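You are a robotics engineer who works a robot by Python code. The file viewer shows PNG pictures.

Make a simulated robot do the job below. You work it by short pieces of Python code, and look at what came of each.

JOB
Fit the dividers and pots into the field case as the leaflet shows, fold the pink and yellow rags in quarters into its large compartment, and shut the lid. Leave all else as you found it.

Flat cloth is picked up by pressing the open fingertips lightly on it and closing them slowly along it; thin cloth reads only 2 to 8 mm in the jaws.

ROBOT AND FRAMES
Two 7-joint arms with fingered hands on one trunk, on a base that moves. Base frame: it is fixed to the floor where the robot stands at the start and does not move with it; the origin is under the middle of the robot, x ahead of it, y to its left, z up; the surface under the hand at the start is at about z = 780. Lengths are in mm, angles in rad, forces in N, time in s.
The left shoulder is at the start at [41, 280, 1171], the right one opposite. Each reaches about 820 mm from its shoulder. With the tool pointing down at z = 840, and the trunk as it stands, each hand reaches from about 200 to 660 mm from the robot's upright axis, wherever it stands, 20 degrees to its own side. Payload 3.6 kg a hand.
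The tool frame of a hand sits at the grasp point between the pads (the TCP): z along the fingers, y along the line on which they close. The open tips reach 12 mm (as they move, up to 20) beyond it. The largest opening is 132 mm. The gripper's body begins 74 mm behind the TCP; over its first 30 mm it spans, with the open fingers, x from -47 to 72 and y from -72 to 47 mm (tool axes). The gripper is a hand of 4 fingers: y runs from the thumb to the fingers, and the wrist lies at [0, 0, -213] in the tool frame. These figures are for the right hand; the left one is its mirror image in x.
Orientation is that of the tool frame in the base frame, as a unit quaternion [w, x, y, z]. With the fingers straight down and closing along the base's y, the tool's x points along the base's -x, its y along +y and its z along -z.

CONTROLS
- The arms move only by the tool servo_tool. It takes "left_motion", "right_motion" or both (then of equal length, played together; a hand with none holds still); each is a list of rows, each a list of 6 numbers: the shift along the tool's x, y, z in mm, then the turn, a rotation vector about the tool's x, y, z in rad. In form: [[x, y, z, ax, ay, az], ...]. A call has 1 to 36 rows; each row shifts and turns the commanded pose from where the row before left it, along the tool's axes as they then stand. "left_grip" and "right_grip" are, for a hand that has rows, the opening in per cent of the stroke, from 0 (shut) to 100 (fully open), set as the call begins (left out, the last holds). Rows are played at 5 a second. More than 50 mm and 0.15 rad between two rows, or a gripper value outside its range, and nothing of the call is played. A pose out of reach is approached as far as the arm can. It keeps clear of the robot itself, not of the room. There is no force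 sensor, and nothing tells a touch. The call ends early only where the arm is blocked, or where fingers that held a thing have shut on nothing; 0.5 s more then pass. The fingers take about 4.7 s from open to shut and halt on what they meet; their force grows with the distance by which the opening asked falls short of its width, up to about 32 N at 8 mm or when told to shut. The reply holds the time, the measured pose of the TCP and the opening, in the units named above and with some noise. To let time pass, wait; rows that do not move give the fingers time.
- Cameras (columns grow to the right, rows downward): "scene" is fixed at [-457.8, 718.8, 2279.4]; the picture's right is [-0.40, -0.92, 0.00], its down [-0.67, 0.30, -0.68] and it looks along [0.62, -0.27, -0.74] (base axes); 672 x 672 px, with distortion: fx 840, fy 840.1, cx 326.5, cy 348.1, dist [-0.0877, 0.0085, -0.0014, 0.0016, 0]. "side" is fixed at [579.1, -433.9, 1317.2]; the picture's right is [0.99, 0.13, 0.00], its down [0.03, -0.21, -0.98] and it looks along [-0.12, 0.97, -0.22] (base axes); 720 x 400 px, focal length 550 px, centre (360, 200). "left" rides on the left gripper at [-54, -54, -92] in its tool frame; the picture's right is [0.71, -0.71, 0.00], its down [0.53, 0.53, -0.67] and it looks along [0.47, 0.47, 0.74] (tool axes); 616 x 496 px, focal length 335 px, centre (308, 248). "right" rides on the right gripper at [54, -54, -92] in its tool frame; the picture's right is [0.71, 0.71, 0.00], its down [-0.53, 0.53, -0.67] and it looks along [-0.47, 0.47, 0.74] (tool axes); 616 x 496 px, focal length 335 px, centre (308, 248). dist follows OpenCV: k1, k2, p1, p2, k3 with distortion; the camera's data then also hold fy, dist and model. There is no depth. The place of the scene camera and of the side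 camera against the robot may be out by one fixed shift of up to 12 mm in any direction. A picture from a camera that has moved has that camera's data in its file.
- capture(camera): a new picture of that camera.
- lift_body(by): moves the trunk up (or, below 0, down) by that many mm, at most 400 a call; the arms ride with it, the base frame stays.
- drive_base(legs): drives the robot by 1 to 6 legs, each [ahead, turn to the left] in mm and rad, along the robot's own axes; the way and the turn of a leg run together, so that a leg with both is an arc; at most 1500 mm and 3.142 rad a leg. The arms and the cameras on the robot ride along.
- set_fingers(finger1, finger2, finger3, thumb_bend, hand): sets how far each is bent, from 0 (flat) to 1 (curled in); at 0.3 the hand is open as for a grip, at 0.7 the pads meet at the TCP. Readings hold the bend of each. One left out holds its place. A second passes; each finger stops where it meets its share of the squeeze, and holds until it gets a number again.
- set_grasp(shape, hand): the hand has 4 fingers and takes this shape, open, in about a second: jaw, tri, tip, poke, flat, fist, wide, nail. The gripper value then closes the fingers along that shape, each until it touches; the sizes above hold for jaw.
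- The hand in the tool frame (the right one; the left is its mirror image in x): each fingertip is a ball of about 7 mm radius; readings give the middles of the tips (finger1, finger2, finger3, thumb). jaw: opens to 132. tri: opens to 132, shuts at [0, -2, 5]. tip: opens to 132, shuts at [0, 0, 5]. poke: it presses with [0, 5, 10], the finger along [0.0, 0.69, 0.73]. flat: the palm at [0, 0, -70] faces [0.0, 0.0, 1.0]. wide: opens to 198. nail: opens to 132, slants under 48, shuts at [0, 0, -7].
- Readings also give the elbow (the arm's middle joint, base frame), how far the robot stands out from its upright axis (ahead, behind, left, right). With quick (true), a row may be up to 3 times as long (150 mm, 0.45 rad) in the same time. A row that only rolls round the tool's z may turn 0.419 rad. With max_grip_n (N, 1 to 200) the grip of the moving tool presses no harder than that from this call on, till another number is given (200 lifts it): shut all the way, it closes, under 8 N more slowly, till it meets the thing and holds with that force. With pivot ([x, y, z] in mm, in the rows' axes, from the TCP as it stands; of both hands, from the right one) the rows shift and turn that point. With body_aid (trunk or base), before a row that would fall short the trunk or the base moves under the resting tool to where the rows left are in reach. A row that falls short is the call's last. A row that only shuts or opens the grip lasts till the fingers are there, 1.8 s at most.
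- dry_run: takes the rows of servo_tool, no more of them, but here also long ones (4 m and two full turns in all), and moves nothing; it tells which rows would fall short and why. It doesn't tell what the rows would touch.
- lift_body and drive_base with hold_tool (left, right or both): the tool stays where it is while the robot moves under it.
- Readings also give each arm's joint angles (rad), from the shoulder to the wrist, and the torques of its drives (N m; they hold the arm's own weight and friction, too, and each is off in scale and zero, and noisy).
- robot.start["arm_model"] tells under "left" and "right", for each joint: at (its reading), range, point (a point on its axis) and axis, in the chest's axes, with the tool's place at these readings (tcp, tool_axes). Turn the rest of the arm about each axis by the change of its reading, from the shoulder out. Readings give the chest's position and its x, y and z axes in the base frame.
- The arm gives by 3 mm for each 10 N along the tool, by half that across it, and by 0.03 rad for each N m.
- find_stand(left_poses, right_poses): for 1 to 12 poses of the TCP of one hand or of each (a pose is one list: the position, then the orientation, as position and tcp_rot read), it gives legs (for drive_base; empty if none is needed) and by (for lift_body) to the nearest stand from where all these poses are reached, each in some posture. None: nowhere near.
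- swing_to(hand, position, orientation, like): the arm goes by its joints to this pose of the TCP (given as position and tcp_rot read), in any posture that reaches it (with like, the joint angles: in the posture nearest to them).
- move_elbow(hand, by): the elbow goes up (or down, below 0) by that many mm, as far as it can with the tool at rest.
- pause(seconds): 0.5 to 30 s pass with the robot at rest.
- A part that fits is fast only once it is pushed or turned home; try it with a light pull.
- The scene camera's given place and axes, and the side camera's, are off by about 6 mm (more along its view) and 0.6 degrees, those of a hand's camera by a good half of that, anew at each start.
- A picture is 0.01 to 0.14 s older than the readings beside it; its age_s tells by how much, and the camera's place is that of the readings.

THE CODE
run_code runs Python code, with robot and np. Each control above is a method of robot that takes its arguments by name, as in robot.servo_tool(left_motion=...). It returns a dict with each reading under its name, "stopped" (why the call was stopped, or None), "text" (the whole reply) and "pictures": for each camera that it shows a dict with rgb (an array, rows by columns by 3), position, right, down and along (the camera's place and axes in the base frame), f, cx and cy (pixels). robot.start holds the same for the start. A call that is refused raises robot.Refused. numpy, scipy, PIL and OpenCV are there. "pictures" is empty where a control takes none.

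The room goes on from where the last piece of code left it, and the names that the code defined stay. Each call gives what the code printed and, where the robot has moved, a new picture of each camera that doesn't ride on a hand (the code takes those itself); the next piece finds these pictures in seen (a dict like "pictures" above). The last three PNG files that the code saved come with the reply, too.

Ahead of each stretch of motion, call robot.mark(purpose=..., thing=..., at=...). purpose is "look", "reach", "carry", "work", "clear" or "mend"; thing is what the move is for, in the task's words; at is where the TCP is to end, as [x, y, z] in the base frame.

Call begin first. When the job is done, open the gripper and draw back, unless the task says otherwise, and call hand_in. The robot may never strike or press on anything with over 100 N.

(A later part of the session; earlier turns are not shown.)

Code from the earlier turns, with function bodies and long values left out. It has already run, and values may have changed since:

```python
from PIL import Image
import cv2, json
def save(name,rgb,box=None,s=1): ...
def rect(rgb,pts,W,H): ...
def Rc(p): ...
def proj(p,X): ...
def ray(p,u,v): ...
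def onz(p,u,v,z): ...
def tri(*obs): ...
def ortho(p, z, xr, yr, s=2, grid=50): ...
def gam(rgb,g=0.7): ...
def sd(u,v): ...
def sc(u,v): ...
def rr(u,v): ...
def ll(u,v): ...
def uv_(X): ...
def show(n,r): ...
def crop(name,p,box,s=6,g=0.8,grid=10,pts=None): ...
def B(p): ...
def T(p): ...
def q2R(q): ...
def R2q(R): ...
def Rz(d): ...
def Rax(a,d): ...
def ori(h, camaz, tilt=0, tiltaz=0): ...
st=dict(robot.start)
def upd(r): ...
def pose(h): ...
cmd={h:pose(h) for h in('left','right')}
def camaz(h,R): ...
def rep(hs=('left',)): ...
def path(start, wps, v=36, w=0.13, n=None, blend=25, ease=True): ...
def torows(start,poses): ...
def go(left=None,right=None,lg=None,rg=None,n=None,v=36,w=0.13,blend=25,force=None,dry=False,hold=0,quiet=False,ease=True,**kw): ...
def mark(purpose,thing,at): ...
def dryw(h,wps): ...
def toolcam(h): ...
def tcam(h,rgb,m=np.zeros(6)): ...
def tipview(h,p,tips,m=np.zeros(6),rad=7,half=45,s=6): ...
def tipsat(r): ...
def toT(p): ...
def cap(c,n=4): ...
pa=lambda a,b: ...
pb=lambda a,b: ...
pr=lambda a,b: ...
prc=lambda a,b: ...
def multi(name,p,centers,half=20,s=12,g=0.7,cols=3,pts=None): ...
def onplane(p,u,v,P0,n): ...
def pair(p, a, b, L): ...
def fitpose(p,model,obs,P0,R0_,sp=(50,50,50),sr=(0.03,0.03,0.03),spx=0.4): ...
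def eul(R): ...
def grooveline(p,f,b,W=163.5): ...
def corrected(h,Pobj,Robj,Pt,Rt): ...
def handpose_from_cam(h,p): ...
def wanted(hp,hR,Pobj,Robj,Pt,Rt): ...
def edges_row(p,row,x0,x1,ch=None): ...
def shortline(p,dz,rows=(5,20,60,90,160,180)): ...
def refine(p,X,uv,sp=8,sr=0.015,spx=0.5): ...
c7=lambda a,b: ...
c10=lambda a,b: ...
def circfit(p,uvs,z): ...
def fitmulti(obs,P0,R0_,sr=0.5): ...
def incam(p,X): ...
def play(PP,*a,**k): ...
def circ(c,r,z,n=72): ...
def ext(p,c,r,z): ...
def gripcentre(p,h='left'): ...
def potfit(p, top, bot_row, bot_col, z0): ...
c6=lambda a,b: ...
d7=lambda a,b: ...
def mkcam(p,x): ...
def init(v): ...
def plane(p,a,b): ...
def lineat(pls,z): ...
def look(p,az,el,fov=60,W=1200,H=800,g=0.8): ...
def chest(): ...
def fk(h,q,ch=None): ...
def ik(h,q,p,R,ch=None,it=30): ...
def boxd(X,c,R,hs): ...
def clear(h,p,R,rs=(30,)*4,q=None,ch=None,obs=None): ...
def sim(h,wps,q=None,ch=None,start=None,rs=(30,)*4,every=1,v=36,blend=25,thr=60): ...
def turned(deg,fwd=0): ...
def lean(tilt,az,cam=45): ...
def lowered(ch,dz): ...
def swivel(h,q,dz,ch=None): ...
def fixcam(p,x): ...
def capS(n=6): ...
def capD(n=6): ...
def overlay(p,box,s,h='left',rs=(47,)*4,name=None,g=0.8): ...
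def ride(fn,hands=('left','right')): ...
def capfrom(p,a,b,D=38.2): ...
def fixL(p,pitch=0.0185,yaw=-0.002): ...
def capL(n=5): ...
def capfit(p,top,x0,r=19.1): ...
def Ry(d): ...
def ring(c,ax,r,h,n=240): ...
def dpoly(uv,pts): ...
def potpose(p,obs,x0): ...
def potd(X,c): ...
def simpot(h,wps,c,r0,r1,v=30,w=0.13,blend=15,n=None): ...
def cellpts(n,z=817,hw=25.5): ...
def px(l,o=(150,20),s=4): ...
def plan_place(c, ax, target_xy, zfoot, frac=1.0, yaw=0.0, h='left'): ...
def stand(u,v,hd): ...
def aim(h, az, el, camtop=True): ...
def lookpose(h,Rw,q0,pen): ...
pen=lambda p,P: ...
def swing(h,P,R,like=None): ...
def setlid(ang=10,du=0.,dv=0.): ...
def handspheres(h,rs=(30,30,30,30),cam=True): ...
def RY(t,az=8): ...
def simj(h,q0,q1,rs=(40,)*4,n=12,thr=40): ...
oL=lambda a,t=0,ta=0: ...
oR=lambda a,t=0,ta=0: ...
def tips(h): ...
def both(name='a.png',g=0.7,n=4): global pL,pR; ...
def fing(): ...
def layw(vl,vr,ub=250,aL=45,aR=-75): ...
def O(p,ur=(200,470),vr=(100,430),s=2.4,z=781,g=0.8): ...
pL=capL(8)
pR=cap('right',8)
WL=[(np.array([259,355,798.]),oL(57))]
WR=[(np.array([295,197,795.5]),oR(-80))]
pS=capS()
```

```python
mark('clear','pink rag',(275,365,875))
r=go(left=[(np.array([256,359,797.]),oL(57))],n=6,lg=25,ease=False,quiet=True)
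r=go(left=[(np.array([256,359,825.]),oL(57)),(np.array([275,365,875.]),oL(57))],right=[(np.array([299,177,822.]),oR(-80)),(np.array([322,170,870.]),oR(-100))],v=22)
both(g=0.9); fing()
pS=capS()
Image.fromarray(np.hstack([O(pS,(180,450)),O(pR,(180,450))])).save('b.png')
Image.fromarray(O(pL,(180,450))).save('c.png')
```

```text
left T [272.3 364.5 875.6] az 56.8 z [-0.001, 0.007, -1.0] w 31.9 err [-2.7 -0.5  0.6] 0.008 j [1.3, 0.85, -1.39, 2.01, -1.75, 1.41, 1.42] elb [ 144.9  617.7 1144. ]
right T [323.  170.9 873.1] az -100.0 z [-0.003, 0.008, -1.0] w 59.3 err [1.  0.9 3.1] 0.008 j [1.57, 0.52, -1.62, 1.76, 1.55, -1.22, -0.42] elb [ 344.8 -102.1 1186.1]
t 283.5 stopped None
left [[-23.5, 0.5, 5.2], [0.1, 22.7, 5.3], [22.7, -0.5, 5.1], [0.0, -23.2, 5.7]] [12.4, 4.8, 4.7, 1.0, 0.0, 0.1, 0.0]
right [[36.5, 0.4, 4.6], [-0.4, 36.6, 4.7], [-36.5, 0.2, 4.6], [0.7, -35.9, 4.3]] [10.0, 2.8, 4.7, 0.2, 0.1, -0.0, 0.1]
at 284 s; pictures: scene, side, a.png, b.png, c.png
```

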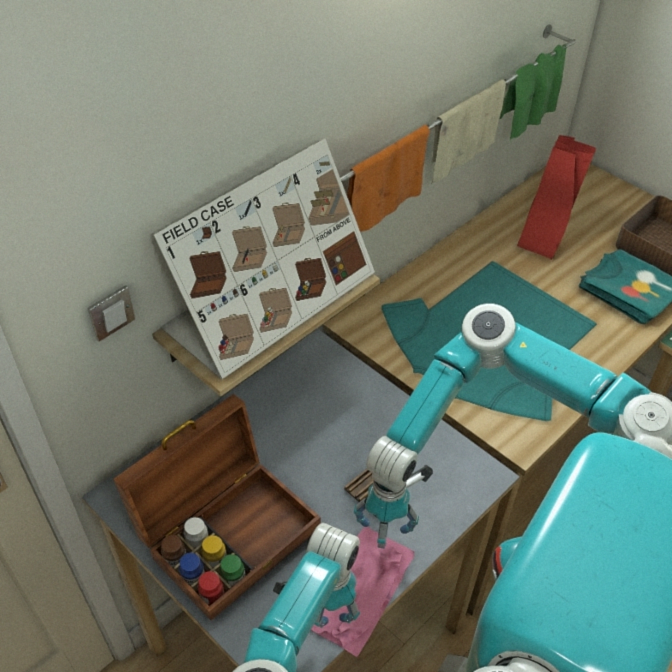

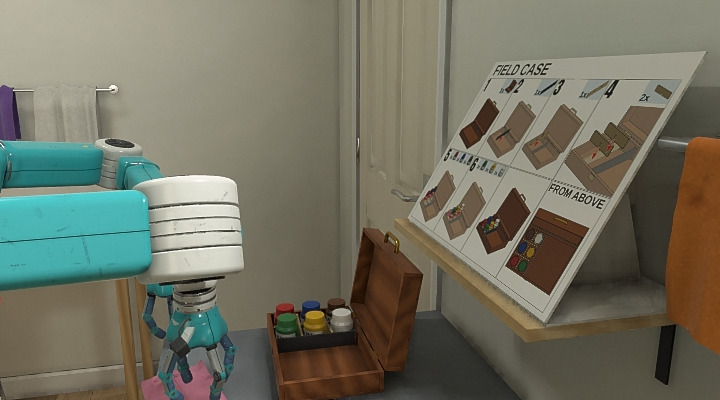

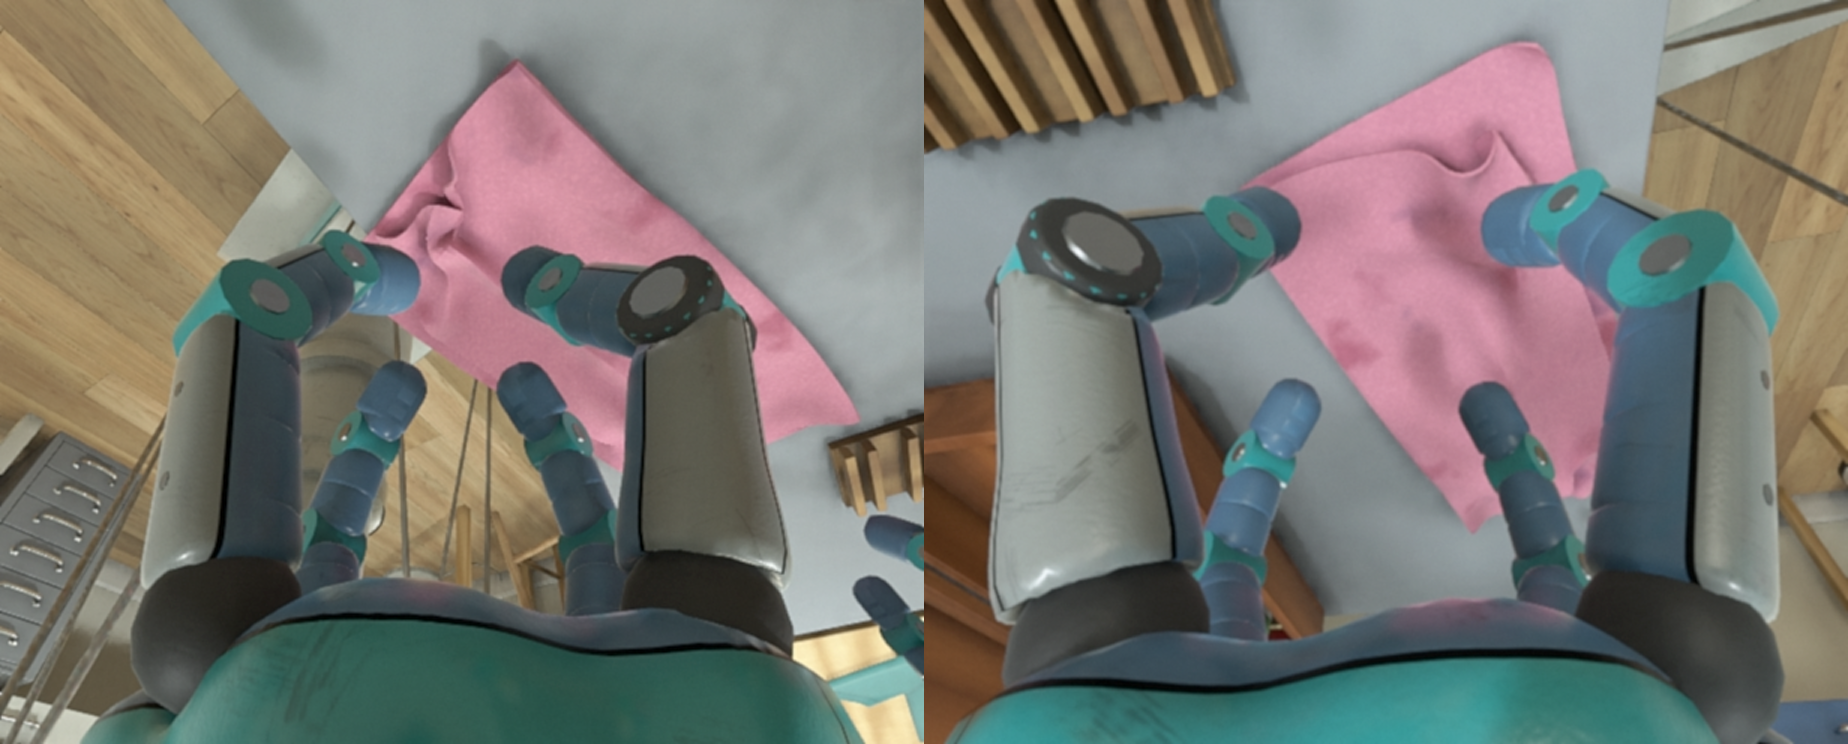

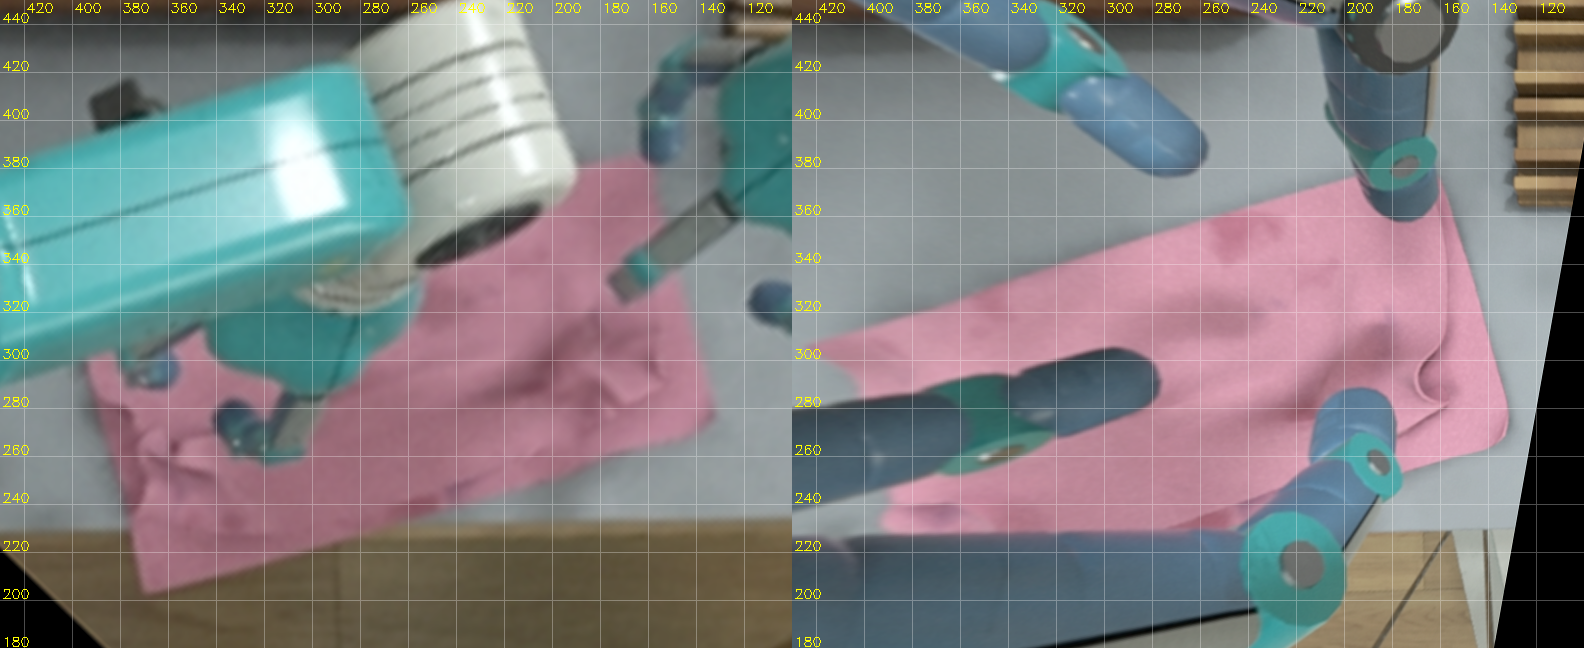

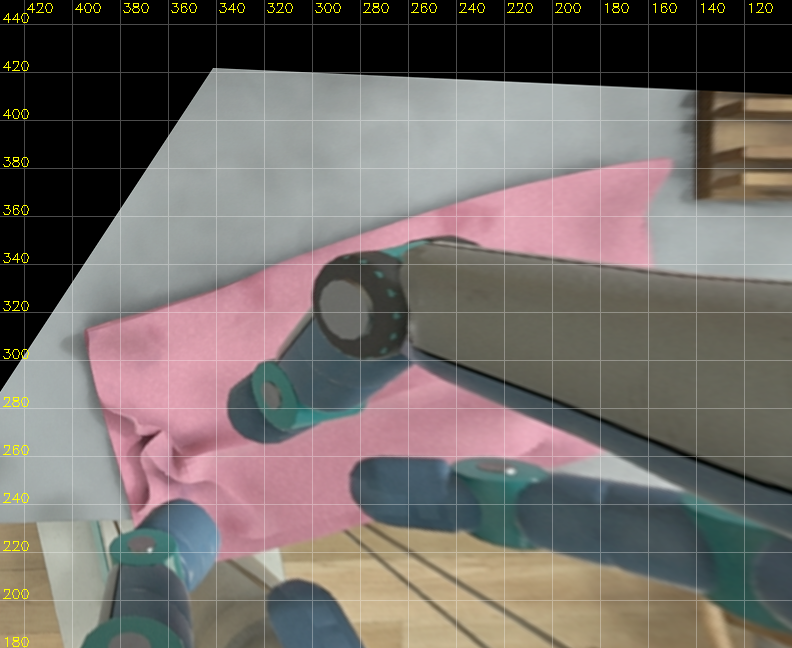

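```python
print(st['right_bend'],st['right_fingertips'],st['left_bend'])
G=np.array([321.5,173,793.])
Wp=[(G+[0,0,30],oR(-119)),(G,oR(-119,1.5,106)),(G+[-5,25,90],oR(-119)),(np.array([330,200,1060.]),oR(-135))]
q=sim('right',Wp,rs=(75,23,75,23),every=2,thr=25)
for (u,v,hd) in [(45,165,22),(50,150,12.5)]:
    ch,f=stand(u,v,hd); print('stand',u,v,hd, f(Wp[-1])[0])
    Wc=[(np.array([530,175,1030.]),oR(-135)),(np.array([537,190,965.]),oR(-135)),(np.array([537,300,925.]),oR(-135,8,80)),(np.array([537,412,892.]),oR(-135,15,80)),(np.array([537,345,880.]),oR(-135,8,80)),(np.array([537,290,840.]),oR(-135)),(np.array([537,282,810.]),oR(-135))]
    sim('right',Wc,q=q,ch=ch,start=f(Wp[-1]),rs=(50,8,50,8),every=2,thr=30)
```

```text
[0.52, 0.52, 0.52, 0.52] [[36.5, 0.4, 4.6], [-0.4, 36.6, 4.7], [-36.5, 0.2, 4.6], [0.7, -35.9, 4.3]] [0.6, 0.6, 0.6, 0.61]
0 [322. 171. 861.] elb [ 345.  -99. 1178.] q [1.55, 0.5, -1.64, 1.74, 1.53, -1.21, -0.35] e0.000 {}
2 [322. 173. 823.] elb [ 343.  -91. 1152.] q [1.49, 0.45, -1.67, 1.68, 1.46, -1.16, -0.1] e0.000 {}
4 [319. 183. 829.] elb [ 342.  -86. 1154.] q [1.5, 0.44, -1.66, 1.67, 1.47, -1.17, -0.09] e0.000 {}
6 [318. 198. 899.] elb [ 342.  -78. 1195.] q [1.62, 0.45, -1.57, 1.69, 1.6, -1.27, -0.06] e0.000 {}
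8 [323. 199. 971.] elb [ 339.  -85. 1236.] q [1.72, 0.51, -1.48, 1.7, 1.73, -1.37, 0.02] e0.000 {}
10 [ 329.  200. 1042.] elb [ 331.  -89. 1275.] q [1.83, 0.55, -1.4, 1.66, 1.85, -1.47, 0.08] e0.000 {}
11 [ 330.  200. 1060.] elb [ 328.  -89. 1284.] q [1.85, 0.56, -1.38, 1.64, 1.88, -1.5, 0.09] e0.000 {}
stand 45 165 22 [ 427.2  299.9 1060. ]
0 [ 438.  287. 1057.] elb [ 478.    0. 1282.] q [1.84, 0.6, -1.39, 1.67, 1.88, -1.5, 0.09] e0.000 {}
2 [ 482.  233. 1044.] elb [ 489.  -56. 1274.] q [1.77, 0.78, -1.42, 1.74, 1.85, -1.48, 0.04] e0.000 {}
4 [ 525.  183. 1028.] elb [ 491. -104. 1264.] q [1.7, 0.92, -1.44, 1.76, 1.82, -1.47, -0.02] e0.000 {}
6 [536. 193. 971.] elb [ 499.  -90. 1234.] q [1.62, 0.85, -1.49, 1.71, 1.72, -1.38, -0.03] e0.000 {}
8 [537. 253. 942.] elb [ 500.  -46. 1210.] q [1.59, 0.7, -1.5, 1.57, 1.67, -1.29, -0.01] e0.000 {}
10 [537. 319. 919.] elb [ 492.    5. 1187.] q [1.56, 0.52, -1.49, 1.38, 1.62, -1.2, -0.03] e0.000 {}
12 [537. 387. 899.] elb [ 471.   60. 1163.] q [1.55, 0.31, -1.47, 1.11, 1.6, -1.13, -0.1] e0.000 {}
14 [537. 368. 884.] elb [ 473.   54. 1158.] q [1.53, 0.33, -1.5, 1.13, 1.6, -1.16, -0.09] e0.000 {}
16 [537. 307. 852.] elb [ 484.   26. 1151.] q [1.49, 0.41, -1.56, 1.23, 1.6, -1.22, -0.08] e0.000 {'case': (18, 'hand0')}
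18 [537. 282. 810.] elb [ 484.   18. 1130.] q [1.42, 0.42, -1.61, 1.23, 1.57, -1.19, -0.09] e0.000 {'table': (19, 'hand0'), 'case': (-24, 'hand0'), 'lidB': (25, 'hand56')}
stand 50 150 12.5 [ 449.3  220.  1060. ]
0 [ 464.  212. 1054.] elb [ 450.  -77. 1279.] q [1.83, 0.58, -1.39, 1.62, 1.87, -1.5, 0.05] e0.000 {}
2 [ 521.  181. 1031.] elb [ 457. -101. 1260.] q [1.76, 0.64, -1.43, 1.53, 1.82, -1.49, -0.13] e0.000 {}
4 [536. 192. 972.] elb [ 462.  -85. 1226.] q [1.67, 0.56, -1.48, 1.45, 1.74, -1.41, -0.16] e0.000 {}
6 [537. 251. 943.] elb [ 457.  -40. 1201.] q [1.64, 0.4, -1.48, 1.28, 1.7, -1.32, -0.17] e0.000 {}
8 [537. 318. 920.] elb [ 440.   14. 1177.] q [1.62, 0.2, -1.47, 1.03, 1.68, -1.24, -0.23] e0.000 {}
10 [537. 386. 900.] elb [ 394.   85. 1150.] q [1.61, -0.08, -1.43, 0.59, 1.69, -1.18, -0.4] e0.000 {}
12 [537. 369. 884.] elb [ 399.   77. 1145.] q [1.59, -0.06, -1.46, 0.63, 1.68, -1.21, -0.39] e0.000 {}
14 [537. 307. 852.] elb [ 422.   42. 1137.] q [1.54, 0.07, -1.53, 0.82, 1.65, -1.27, -0.31] e0.000 {'case': (18, 'hand0')}
16 [537. 282. 810.] elb [ 422.   33. 1115.] q [1.47, 0.08, -1.58, 0.82, 1.62, -1.24, -0.32] e0.000 {'table': (19, 'hand0'), 'case': (-24, 'hand0'), 'lidB': (25, 'hand56')}
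at 284 s; pictures: none, as the robot has not moved
```

```python
mark('reach','pink rag',(321.5,173,796))
def sf(h,f1=None,f2=None,f3=None,th=None):
    kw={k:float(x) for k,x in dict(finger1=f1,finger2=f2,finger3=f3,thumb_bend=th).items() if x is not None}
    r=upd(robot.set_fingers(hand=h,**kw)); print(h,st[h+'_bend'],st[h+'_fingertips'],st[h+'_gripper_width'],st[h+'_shape'],r['stopped'],'t',st['time_s']); return r
sf('right',0.24,0.595,0.24,0.595)
G=np.array([320.5,171.5,801.])
r=go(right=[(G+[0,0,25],oR(-119,1.5,106)),(G,oR(-119,1.5,106))],v=22)
both(g=0.9); fing()
X=tips('right'); print(X.round(1))
im=O(pR,(230,420),(100,260),4)
for x in X: cv2.circle(im,(int((260-x[1])*4),int((420-x[0])*4)),28,(255,255,0),1)
Image.fromarray(im).save('b.png')
```

```text
right [0.31, 0.59, 0.31, 0.58] [[72.5, -0.5, 3.8], [-0.4, 25.3, 4.8], [-70.9, 0.0, 4.3], [0.1, -25.4, 4.5]] 61.2 fingers None t 284.8
right T [321.5 173.5 804.1] az -118.9 z [-0.011, 0.034, -0.999] w 67.5 err [1.  2.  3.1] 0.010 j [1.45, 0.46, -1.69, 1.67, 1.43, -1.11, -0.1] elb [ 341.8  -95.7 1141. ]
t 286.2 stopped None
left [[-23.5, 0.5, 5.2], [0.1, 22.7, 5.3], [22.7, -0.5, 5.1], [0.0, -23.2, 5.7]] [12.0, 4.5, 4.4, 0.9, 0.0, -0.0, 0.0]
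right [[77.9, -0.3, 1.4], [-0.4, 25.3, 4.8], [-78.5, 0.6, 1.9], [0.1, -25.4, 4.5]] [9.6, 1.9, 4.2, 0.4, 0.0, 0.2, 0.2]
[[246.8 151.6 802.8]
 [314.8 198.1 800.2]
 [396.8 195.9 802.2]
 [328.4 149.2 798.7]]
at 286 s; pictures: scene, side, a.png, b.png
```

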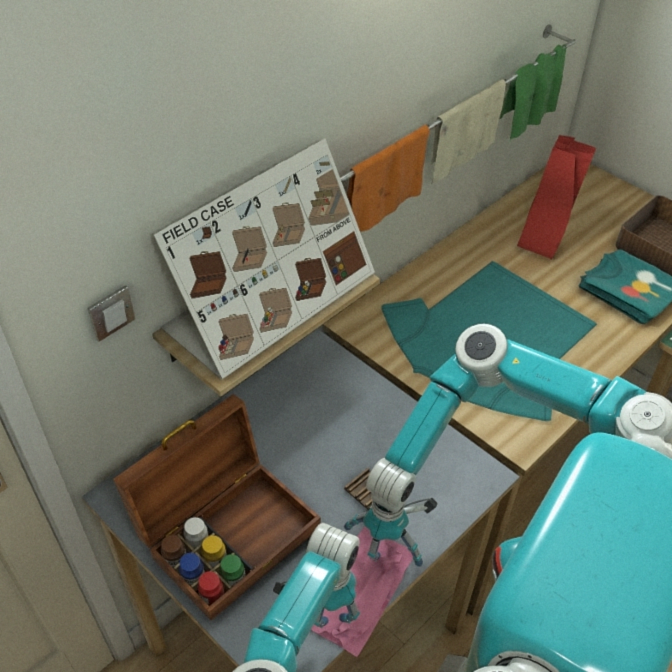

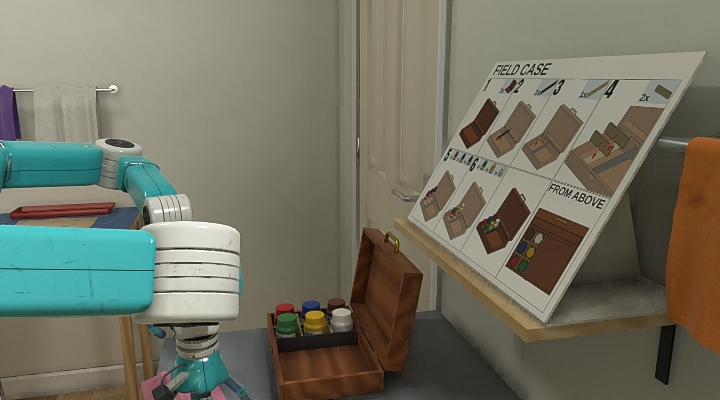

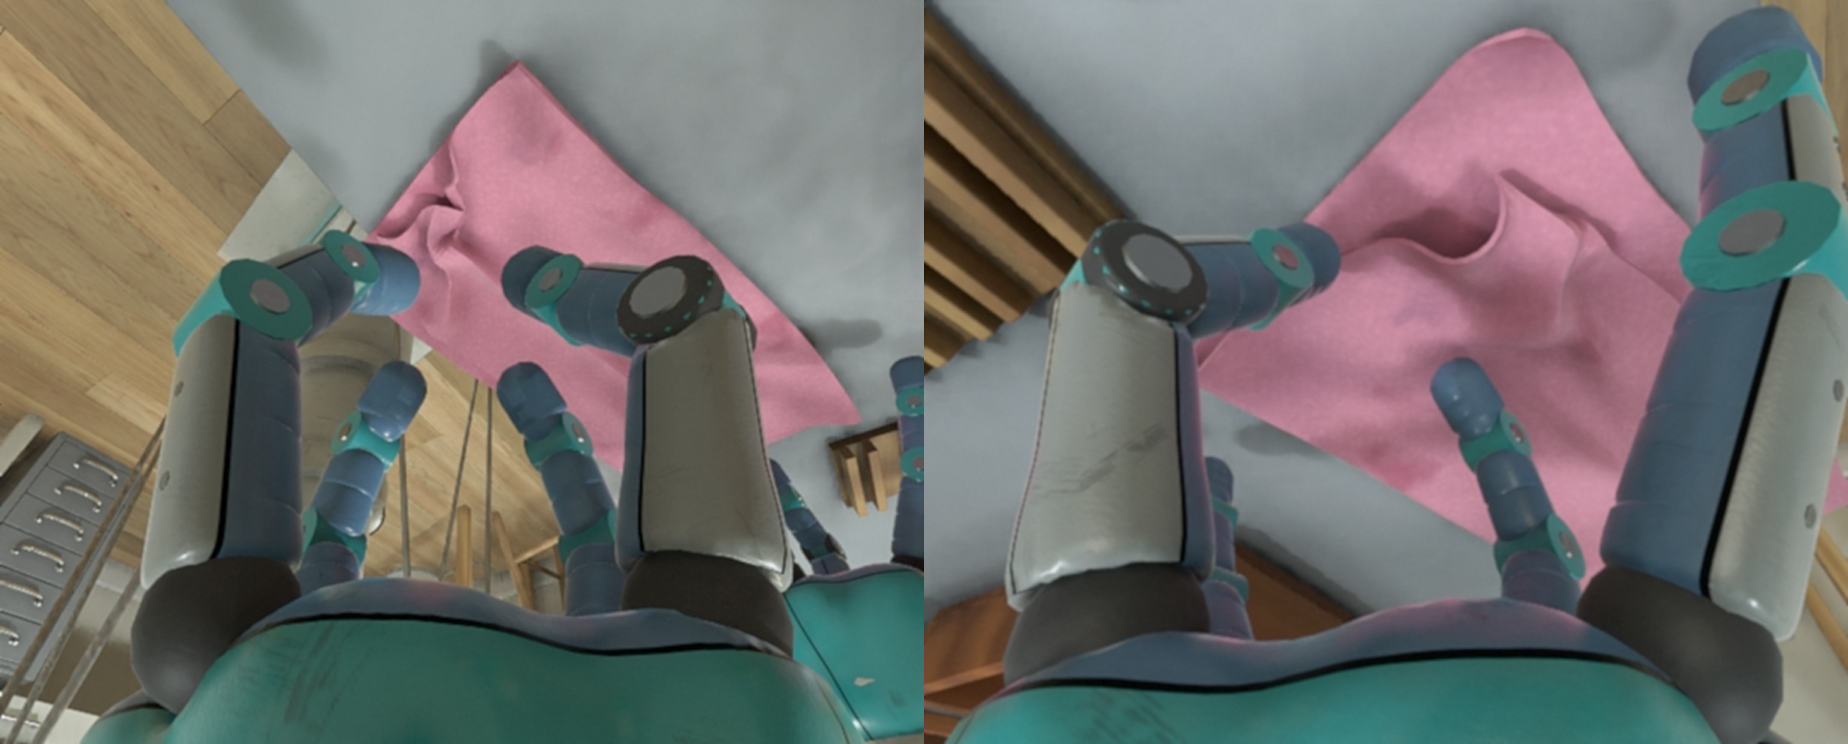

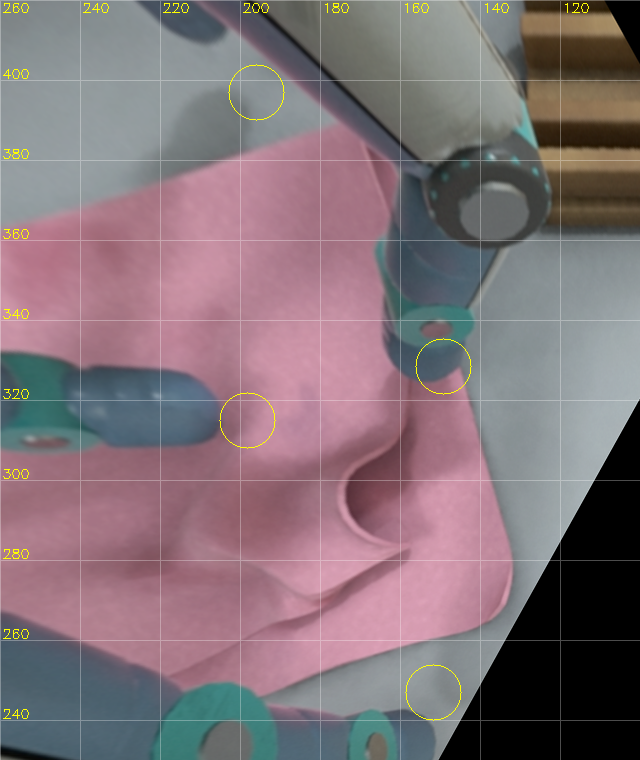

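```python
G=np.array([319,172,789.5])
r=go(right=[(G,oR(-119,1.5,106))],n=3); fing()
mark('work','pink rag',G)
sf('right',None,0.78,None,0.78)
r=go(right=[cmd['right']],n=3); fing()
both(g=0.9)
```

```text
right T [320.  174.4 795.1] az -118.9 z [-0.009, 0.034, -0.999] w 67.3 err [1.  2.4 5.6] 0.009 j [1.44, 0.44, -1.7, 1.65, 1.41, -1.1, -0.1] elb [ 340.5  -92.8 1134. ]
t 287.1 stopped None
left [[-23.5, 0.5, 5.2], [0.1, 22.7, 5.3], [22.7, -0.5, 5.1], [0.0, -23.2, 5.7]] [11.6, 3.9, 4.6, 1.0, -0.0, -0.0, 0.0]
right [[77.9, -0.3, 1.4], [-0.4, 25.3, 4.8], [-78.5, 0.6, 1.9], [0.1, -25.4, 4.5]] [8.8, 1.4, 3.5, 0.3, 0.1, 0.5, 0.1]
right [0.25, 0.69, 0.24, 0.68] [[77.9, -0.3, 1.4], [0.1, 9.8, 1.6], [-78.5, 0.6, 1.9], [0.5, -3.7, 3.2]] 63.5 fingers None t 288.3
right T [319.6 174.2 793.7] az -118.9 z [-0.007, 0.032, -0.999] w 63.5 err [0.6 2.2 4.2] 0.007 j [1.44, 0.44, -1.7, 1.65, 1.41, -1.1, -0.1] elb [ 340.5  -92.8 1134. ]
t 289.0 stopped None
left [[-23.5, 0.5, 5.2], [0.1, 22.7, 5.3], [22.7, -0.5, 5.1], [0.0, -23.2, 5.7]] [12.0, 4.1, 4.4, 1.0, 0.0, -0.0, 0.0]
right [[77.9, -0.3, 1.4], [0.1, 9.8, 1.6], [-78.5, 0.6, 1.9], [0.3, -4.5, 3.1]] [9.4, 2.4, 3.8, 0.5, 0.0, -0.1, 0.1]
at 289 s; pictures: scene, side, a.png
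```

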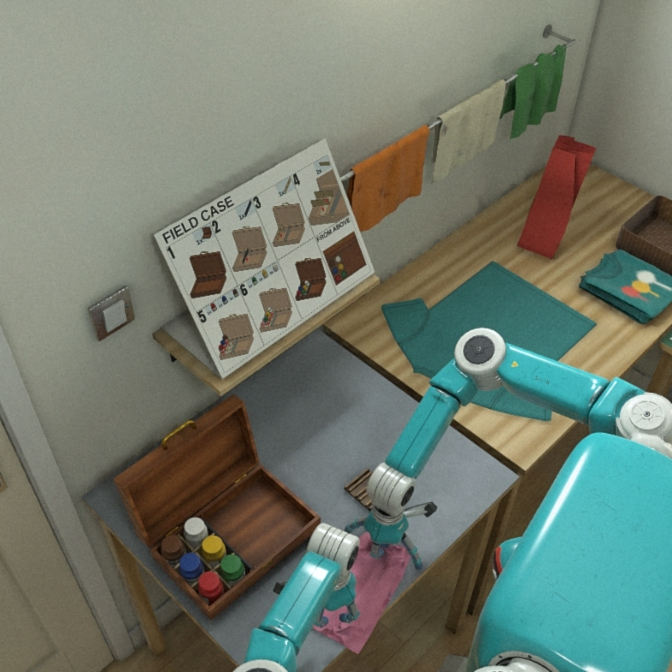

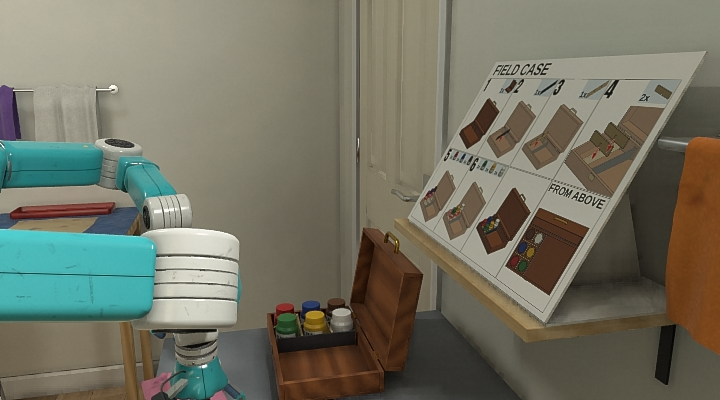

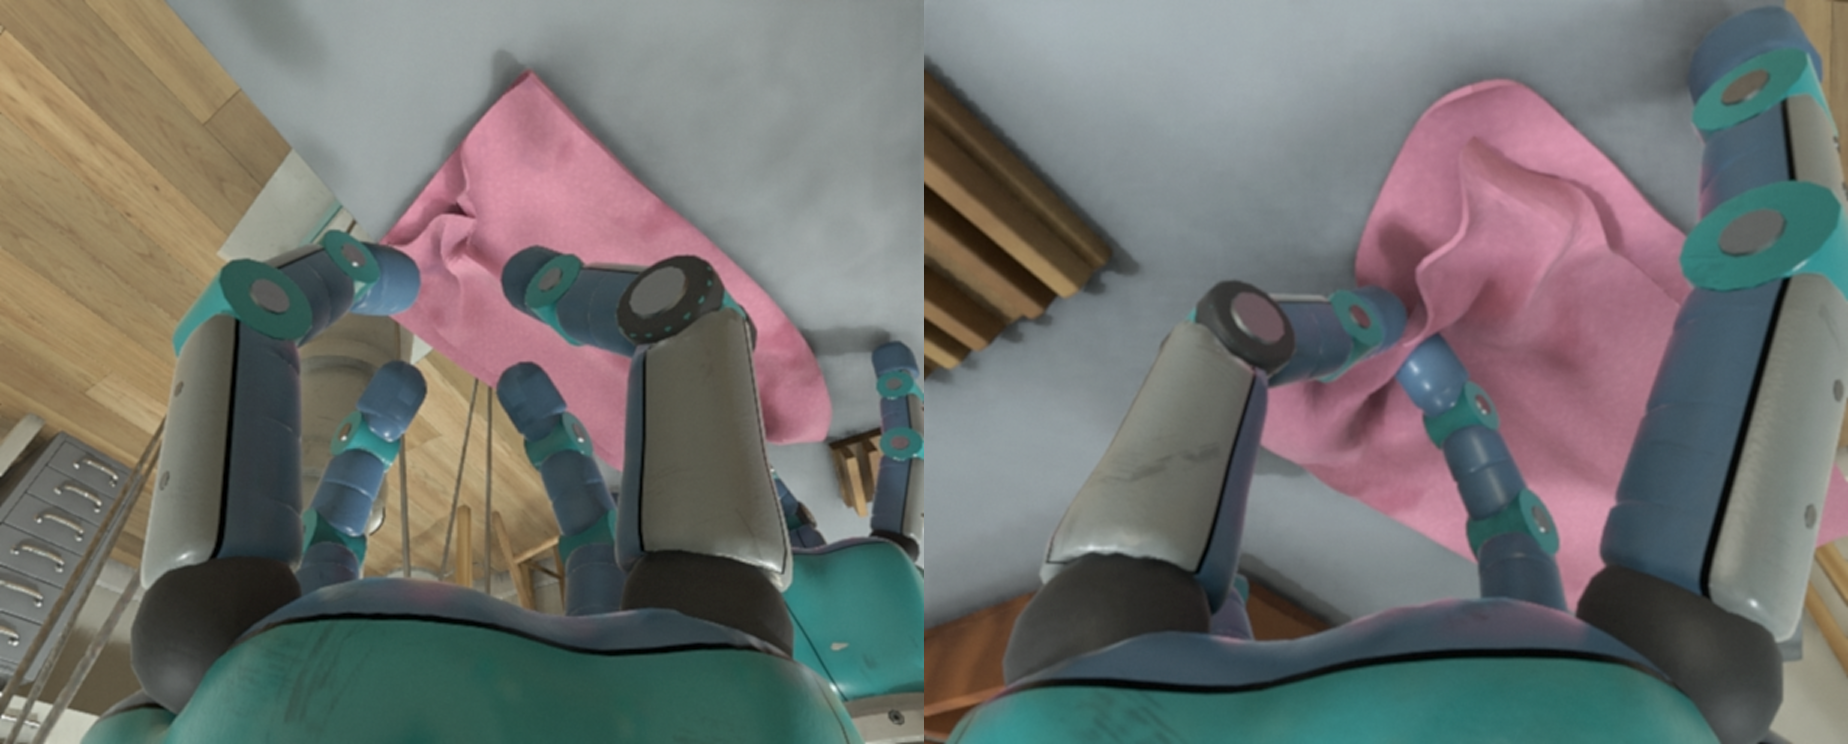

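```python
mark('carry','pink rag',(537,190,965))
r=go(right=[(np.array([316,182,862.]),oR(-119))],v=16); fing()
both(g=0.9)
pS=capS(); crop('b.png',pS,(315,505,435,660),6,0.9);
```

```text
right T [317.  183.9 865.2] az -118.9 z [0.0, 0.01, -1.0] w 63.5 err [1.  1.9 3.2] 0.010 j [1.57, 0.47, -1.62, 1.73, 1.53, -1.21, -0.07] elb [ 343.5  -88.7 1180.1]
t 290.6 stopped None
left [[-23.5, 0.5, 5.2], [0.1, 22.7, 5.3], [22.7, -0.5, 5.1], [0.0, -23.2, 5.7]] [11.9, 4.4, 4.4, 0.9, -0.0, -0.0, 0.0]
right [[77.9, -0.3, 1.4], [0.0, 9.0, 2.7], [-78.5, 0.6, 1.9], [0.3, -4.5, 3.1]] [10.1, 2.9, 4.7, -0.2, 0.1, -0.1, 0.1]
at 291 s; pictures: scene, side, a.png, b.png
```

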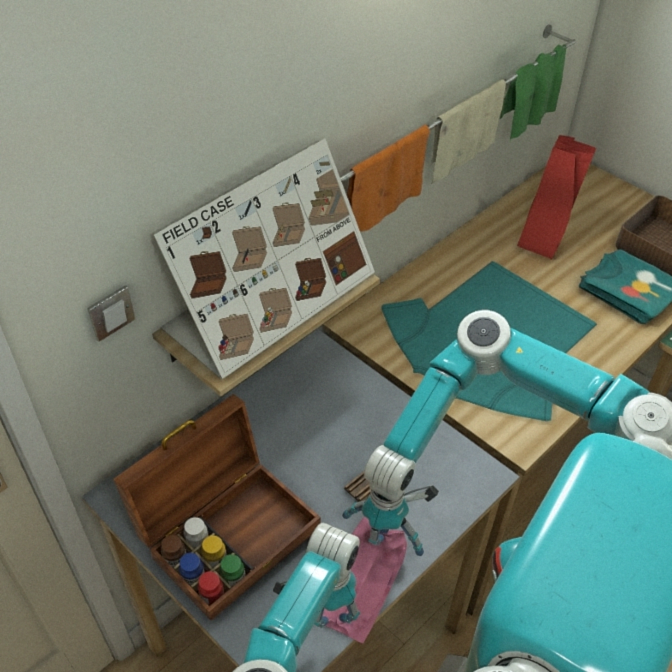

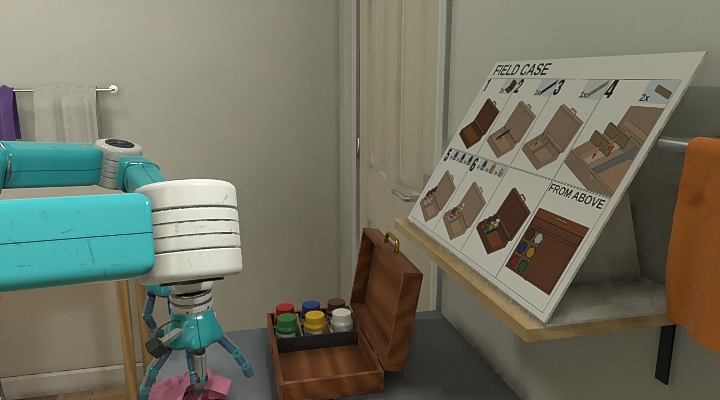

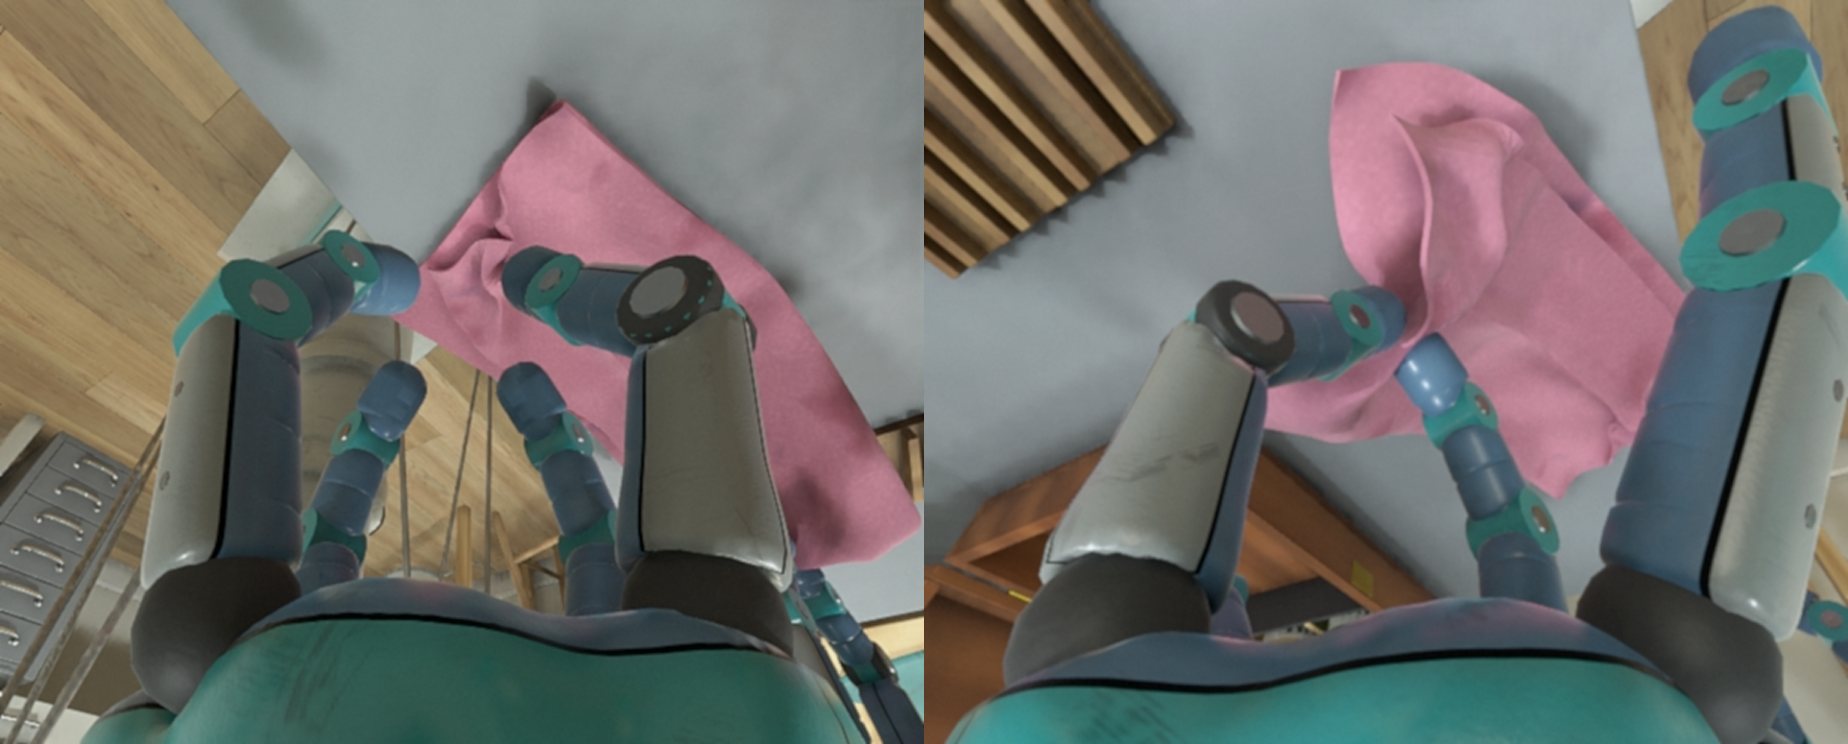

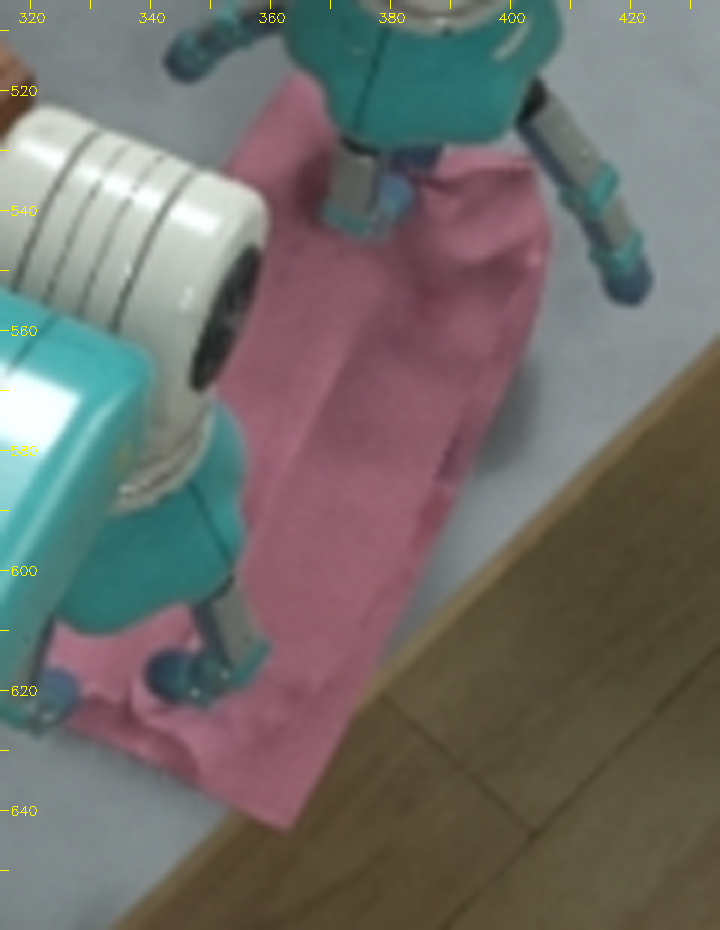

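```python
WR=[(np.array([311,215,960.]),oR(-122)),(np.array([345,180,1068.]),oR(-138))]
WL=[(np.array([260,430,940.]),oL(57)),(np.array([215,520,990.]),oL(57))]
q=sim('left',WL,rs=(25,)*4,every=3,thr=40)
r=go(left=WL,right=WR,v=24); fing()
both(g=0.9)
pS=capS(); pD=capD(); Image.fromarray(np.hstack([crop(None,pS,(340,400,480,580),5,0.9),crop(None,pD,(140,220,280,400),5,0.8)])).save('b.png')
```

```text
0 [272. 377. 887.] elb [ 137.  628. 1151.] q [1.3, 0.9, -1.37, 2.02, -1.72, 1.41, 1.39] e0.000 {}
3 [249. 452. 952.] elb [  73.  679. 1200.] q [1.34, 1.2, -1.28, 2.15, -1.56, 1.45, 1.22] e0.000 {}
6 [215. 520. 990.] elb [  -4.  707. 1232.] q [1.32, 1.48, -1.22, 2.21, -1.44, 1.46, 1.02] e0.000 {}
left T [212.2 518.7 991.7] az 56.8 z [-0.004, 0.007, -1.0] w 31.9 err [-2.8 -1.3  1.7] 0.009 j [1.35, 1.48, -1.24, 2.23, -1.43, 1.46, 1.03] elb [  -4.6  707.2 1236.9]
right T [ 346.7  179.7 1071.6] az -138.1 z [-0.001, 0.006, -1.0] w 63.5 err [ 1.7 -0.3  3.6] 0.007 j [1.85, 0.63, -1.38, 1.65, 1.9, -1.52, 0.09] elb [ 327.9 -110.7 1290. ]
t 293.4 stopped None
left [[-23.5, 0.5, 5.2], [0.1, 22.7, 5.3], [22.7, -0.5, 5.1], [0.0, -23.2, 5.7]] [9.2, 4.9, 4.4, -0.2, 0.1, 0.1, 0.1]
right [[77.9, -0.3, 1.4], [0.0, 9.0, 2.7], [-78.5, 0.6, 1.9], [0.3, -4.5, 3.1]] [10.0, 3.2, 4.7, -1.4, 0.1, 0.0, 0.2]
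at 295 s; pictures: scene, side, a.png, b.png
```

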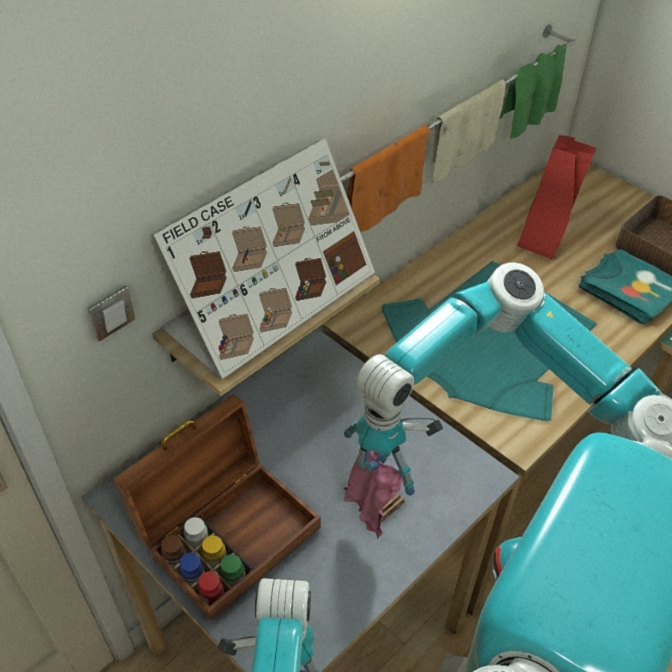

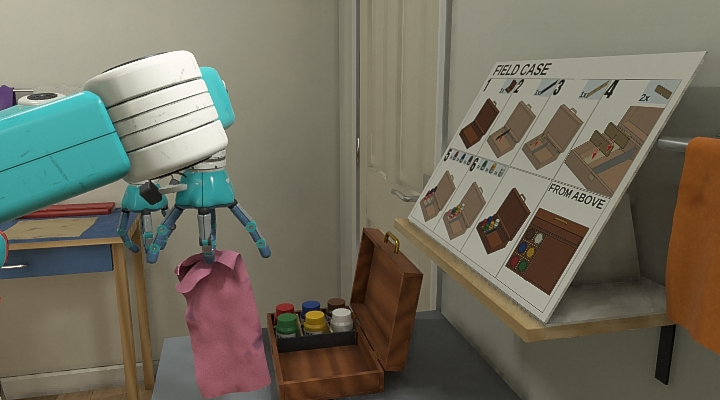

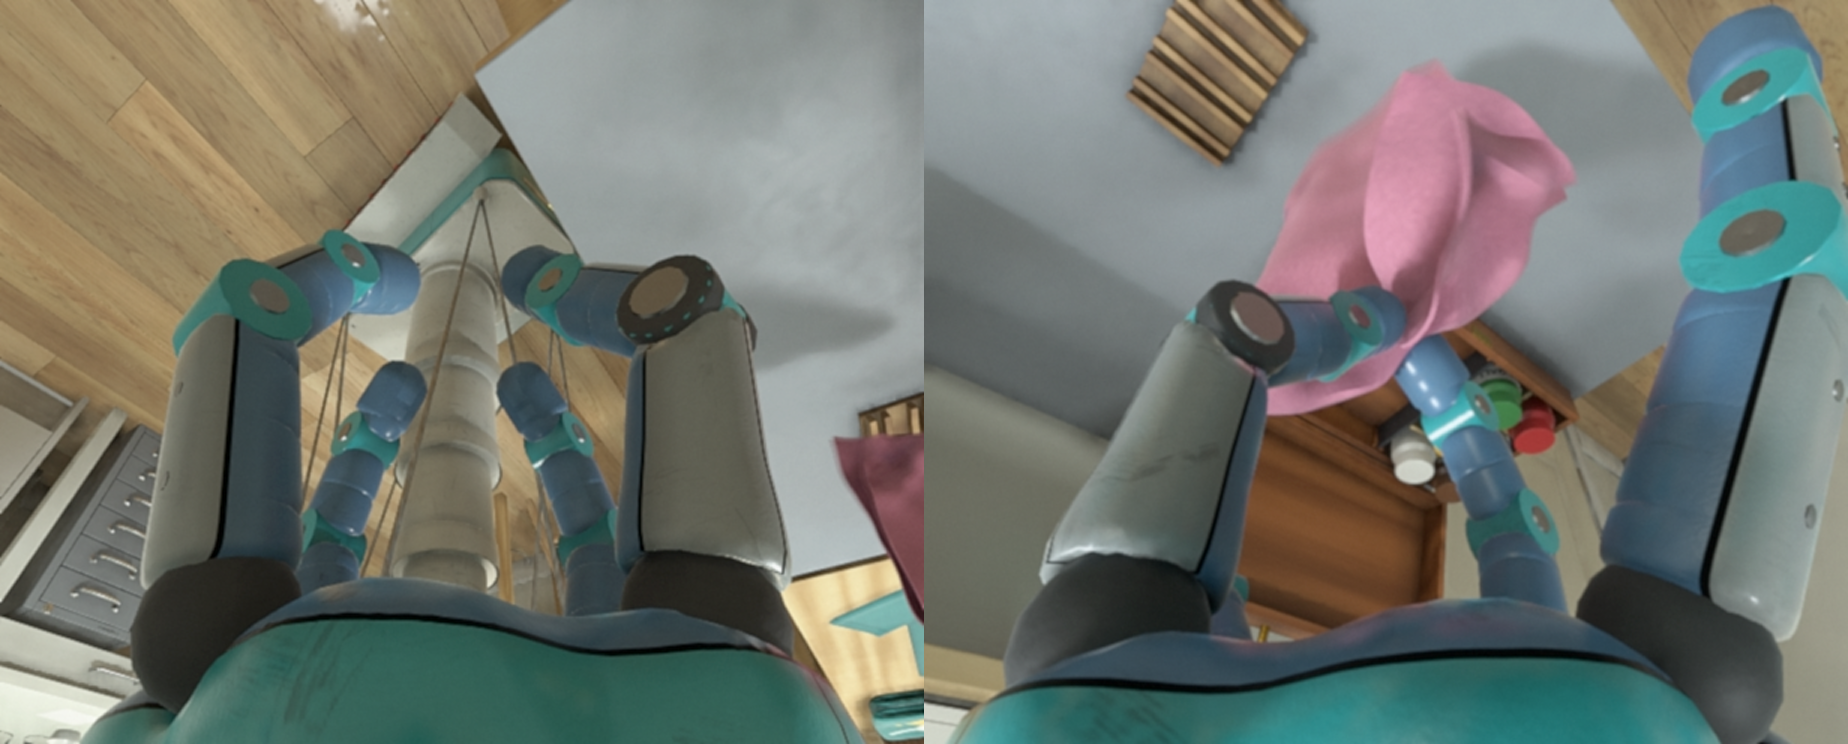

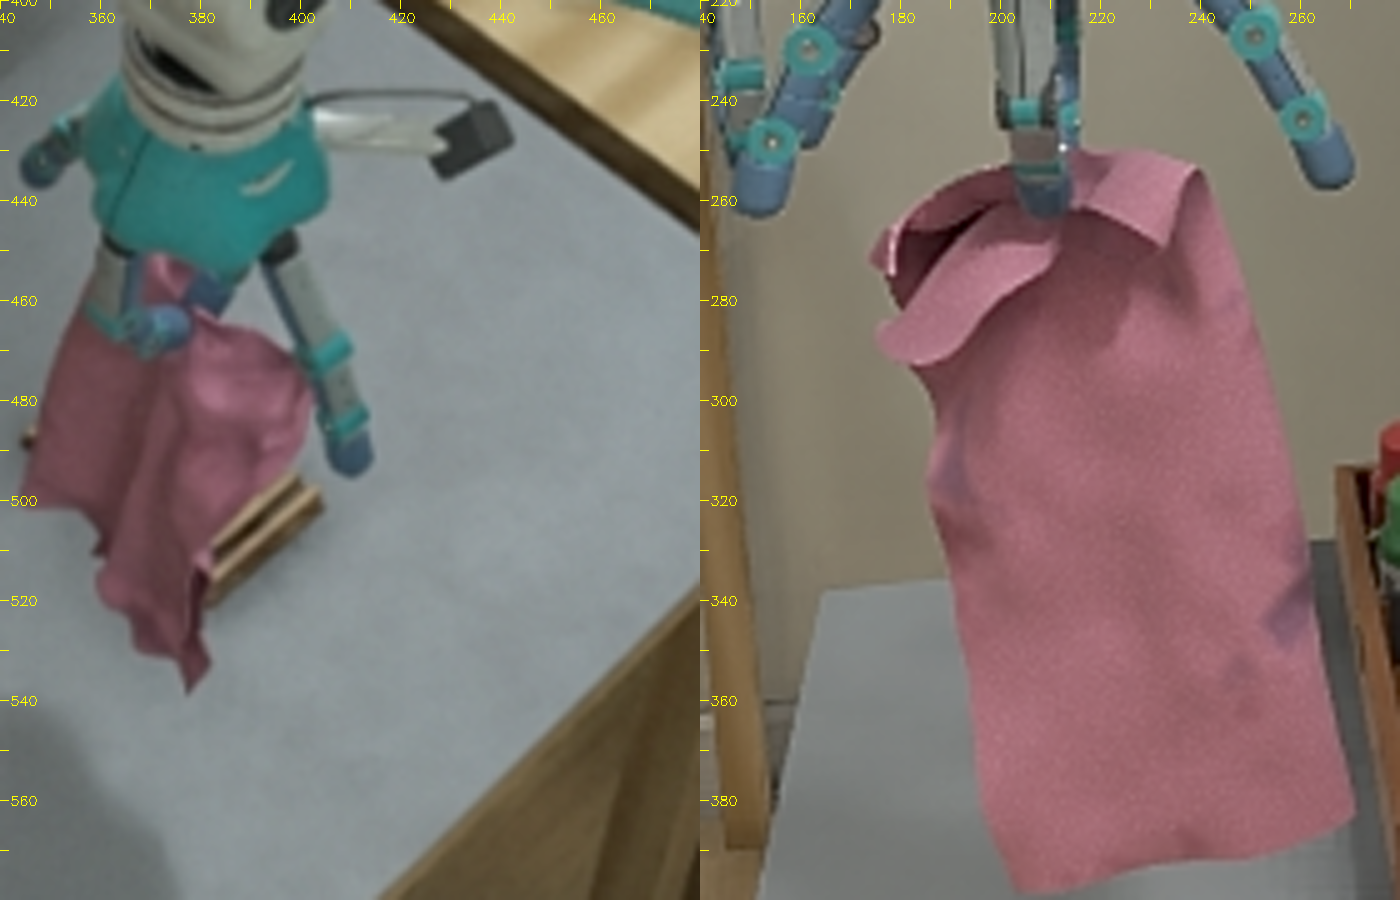

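```python
pS=capS(); pD=capD()
Image.fromarray(np.hstack([crop(None,pS,(330,420,440,560),6,0.9),crop(None,pD,(160,240,280,400),6,0.8)[:840]])).save('b.png')
print(tri((pS,378,539),(pD,203,398)),tri((pS,344,501),(pD,271,383)))
print('tip',onplane(pD,209,263,[0,175,0],[0,1,0]), tips('right').round(1))
```

```text
(array([325.5, 189.3, 838.8]), [0.6, 0.6]) (array([428.3, 182.9, 853.4]), [1.0, 1.0])
tip [ 347.9  175.  1061.4] [[ 268.9  183.6 1070.3]
 [ 347.1  188.7 1069. ]
 [ 425.1  176.  1069.6]
 [ 346.1  175.2 1068.5]]
at 295 s; pictures: b.png
```

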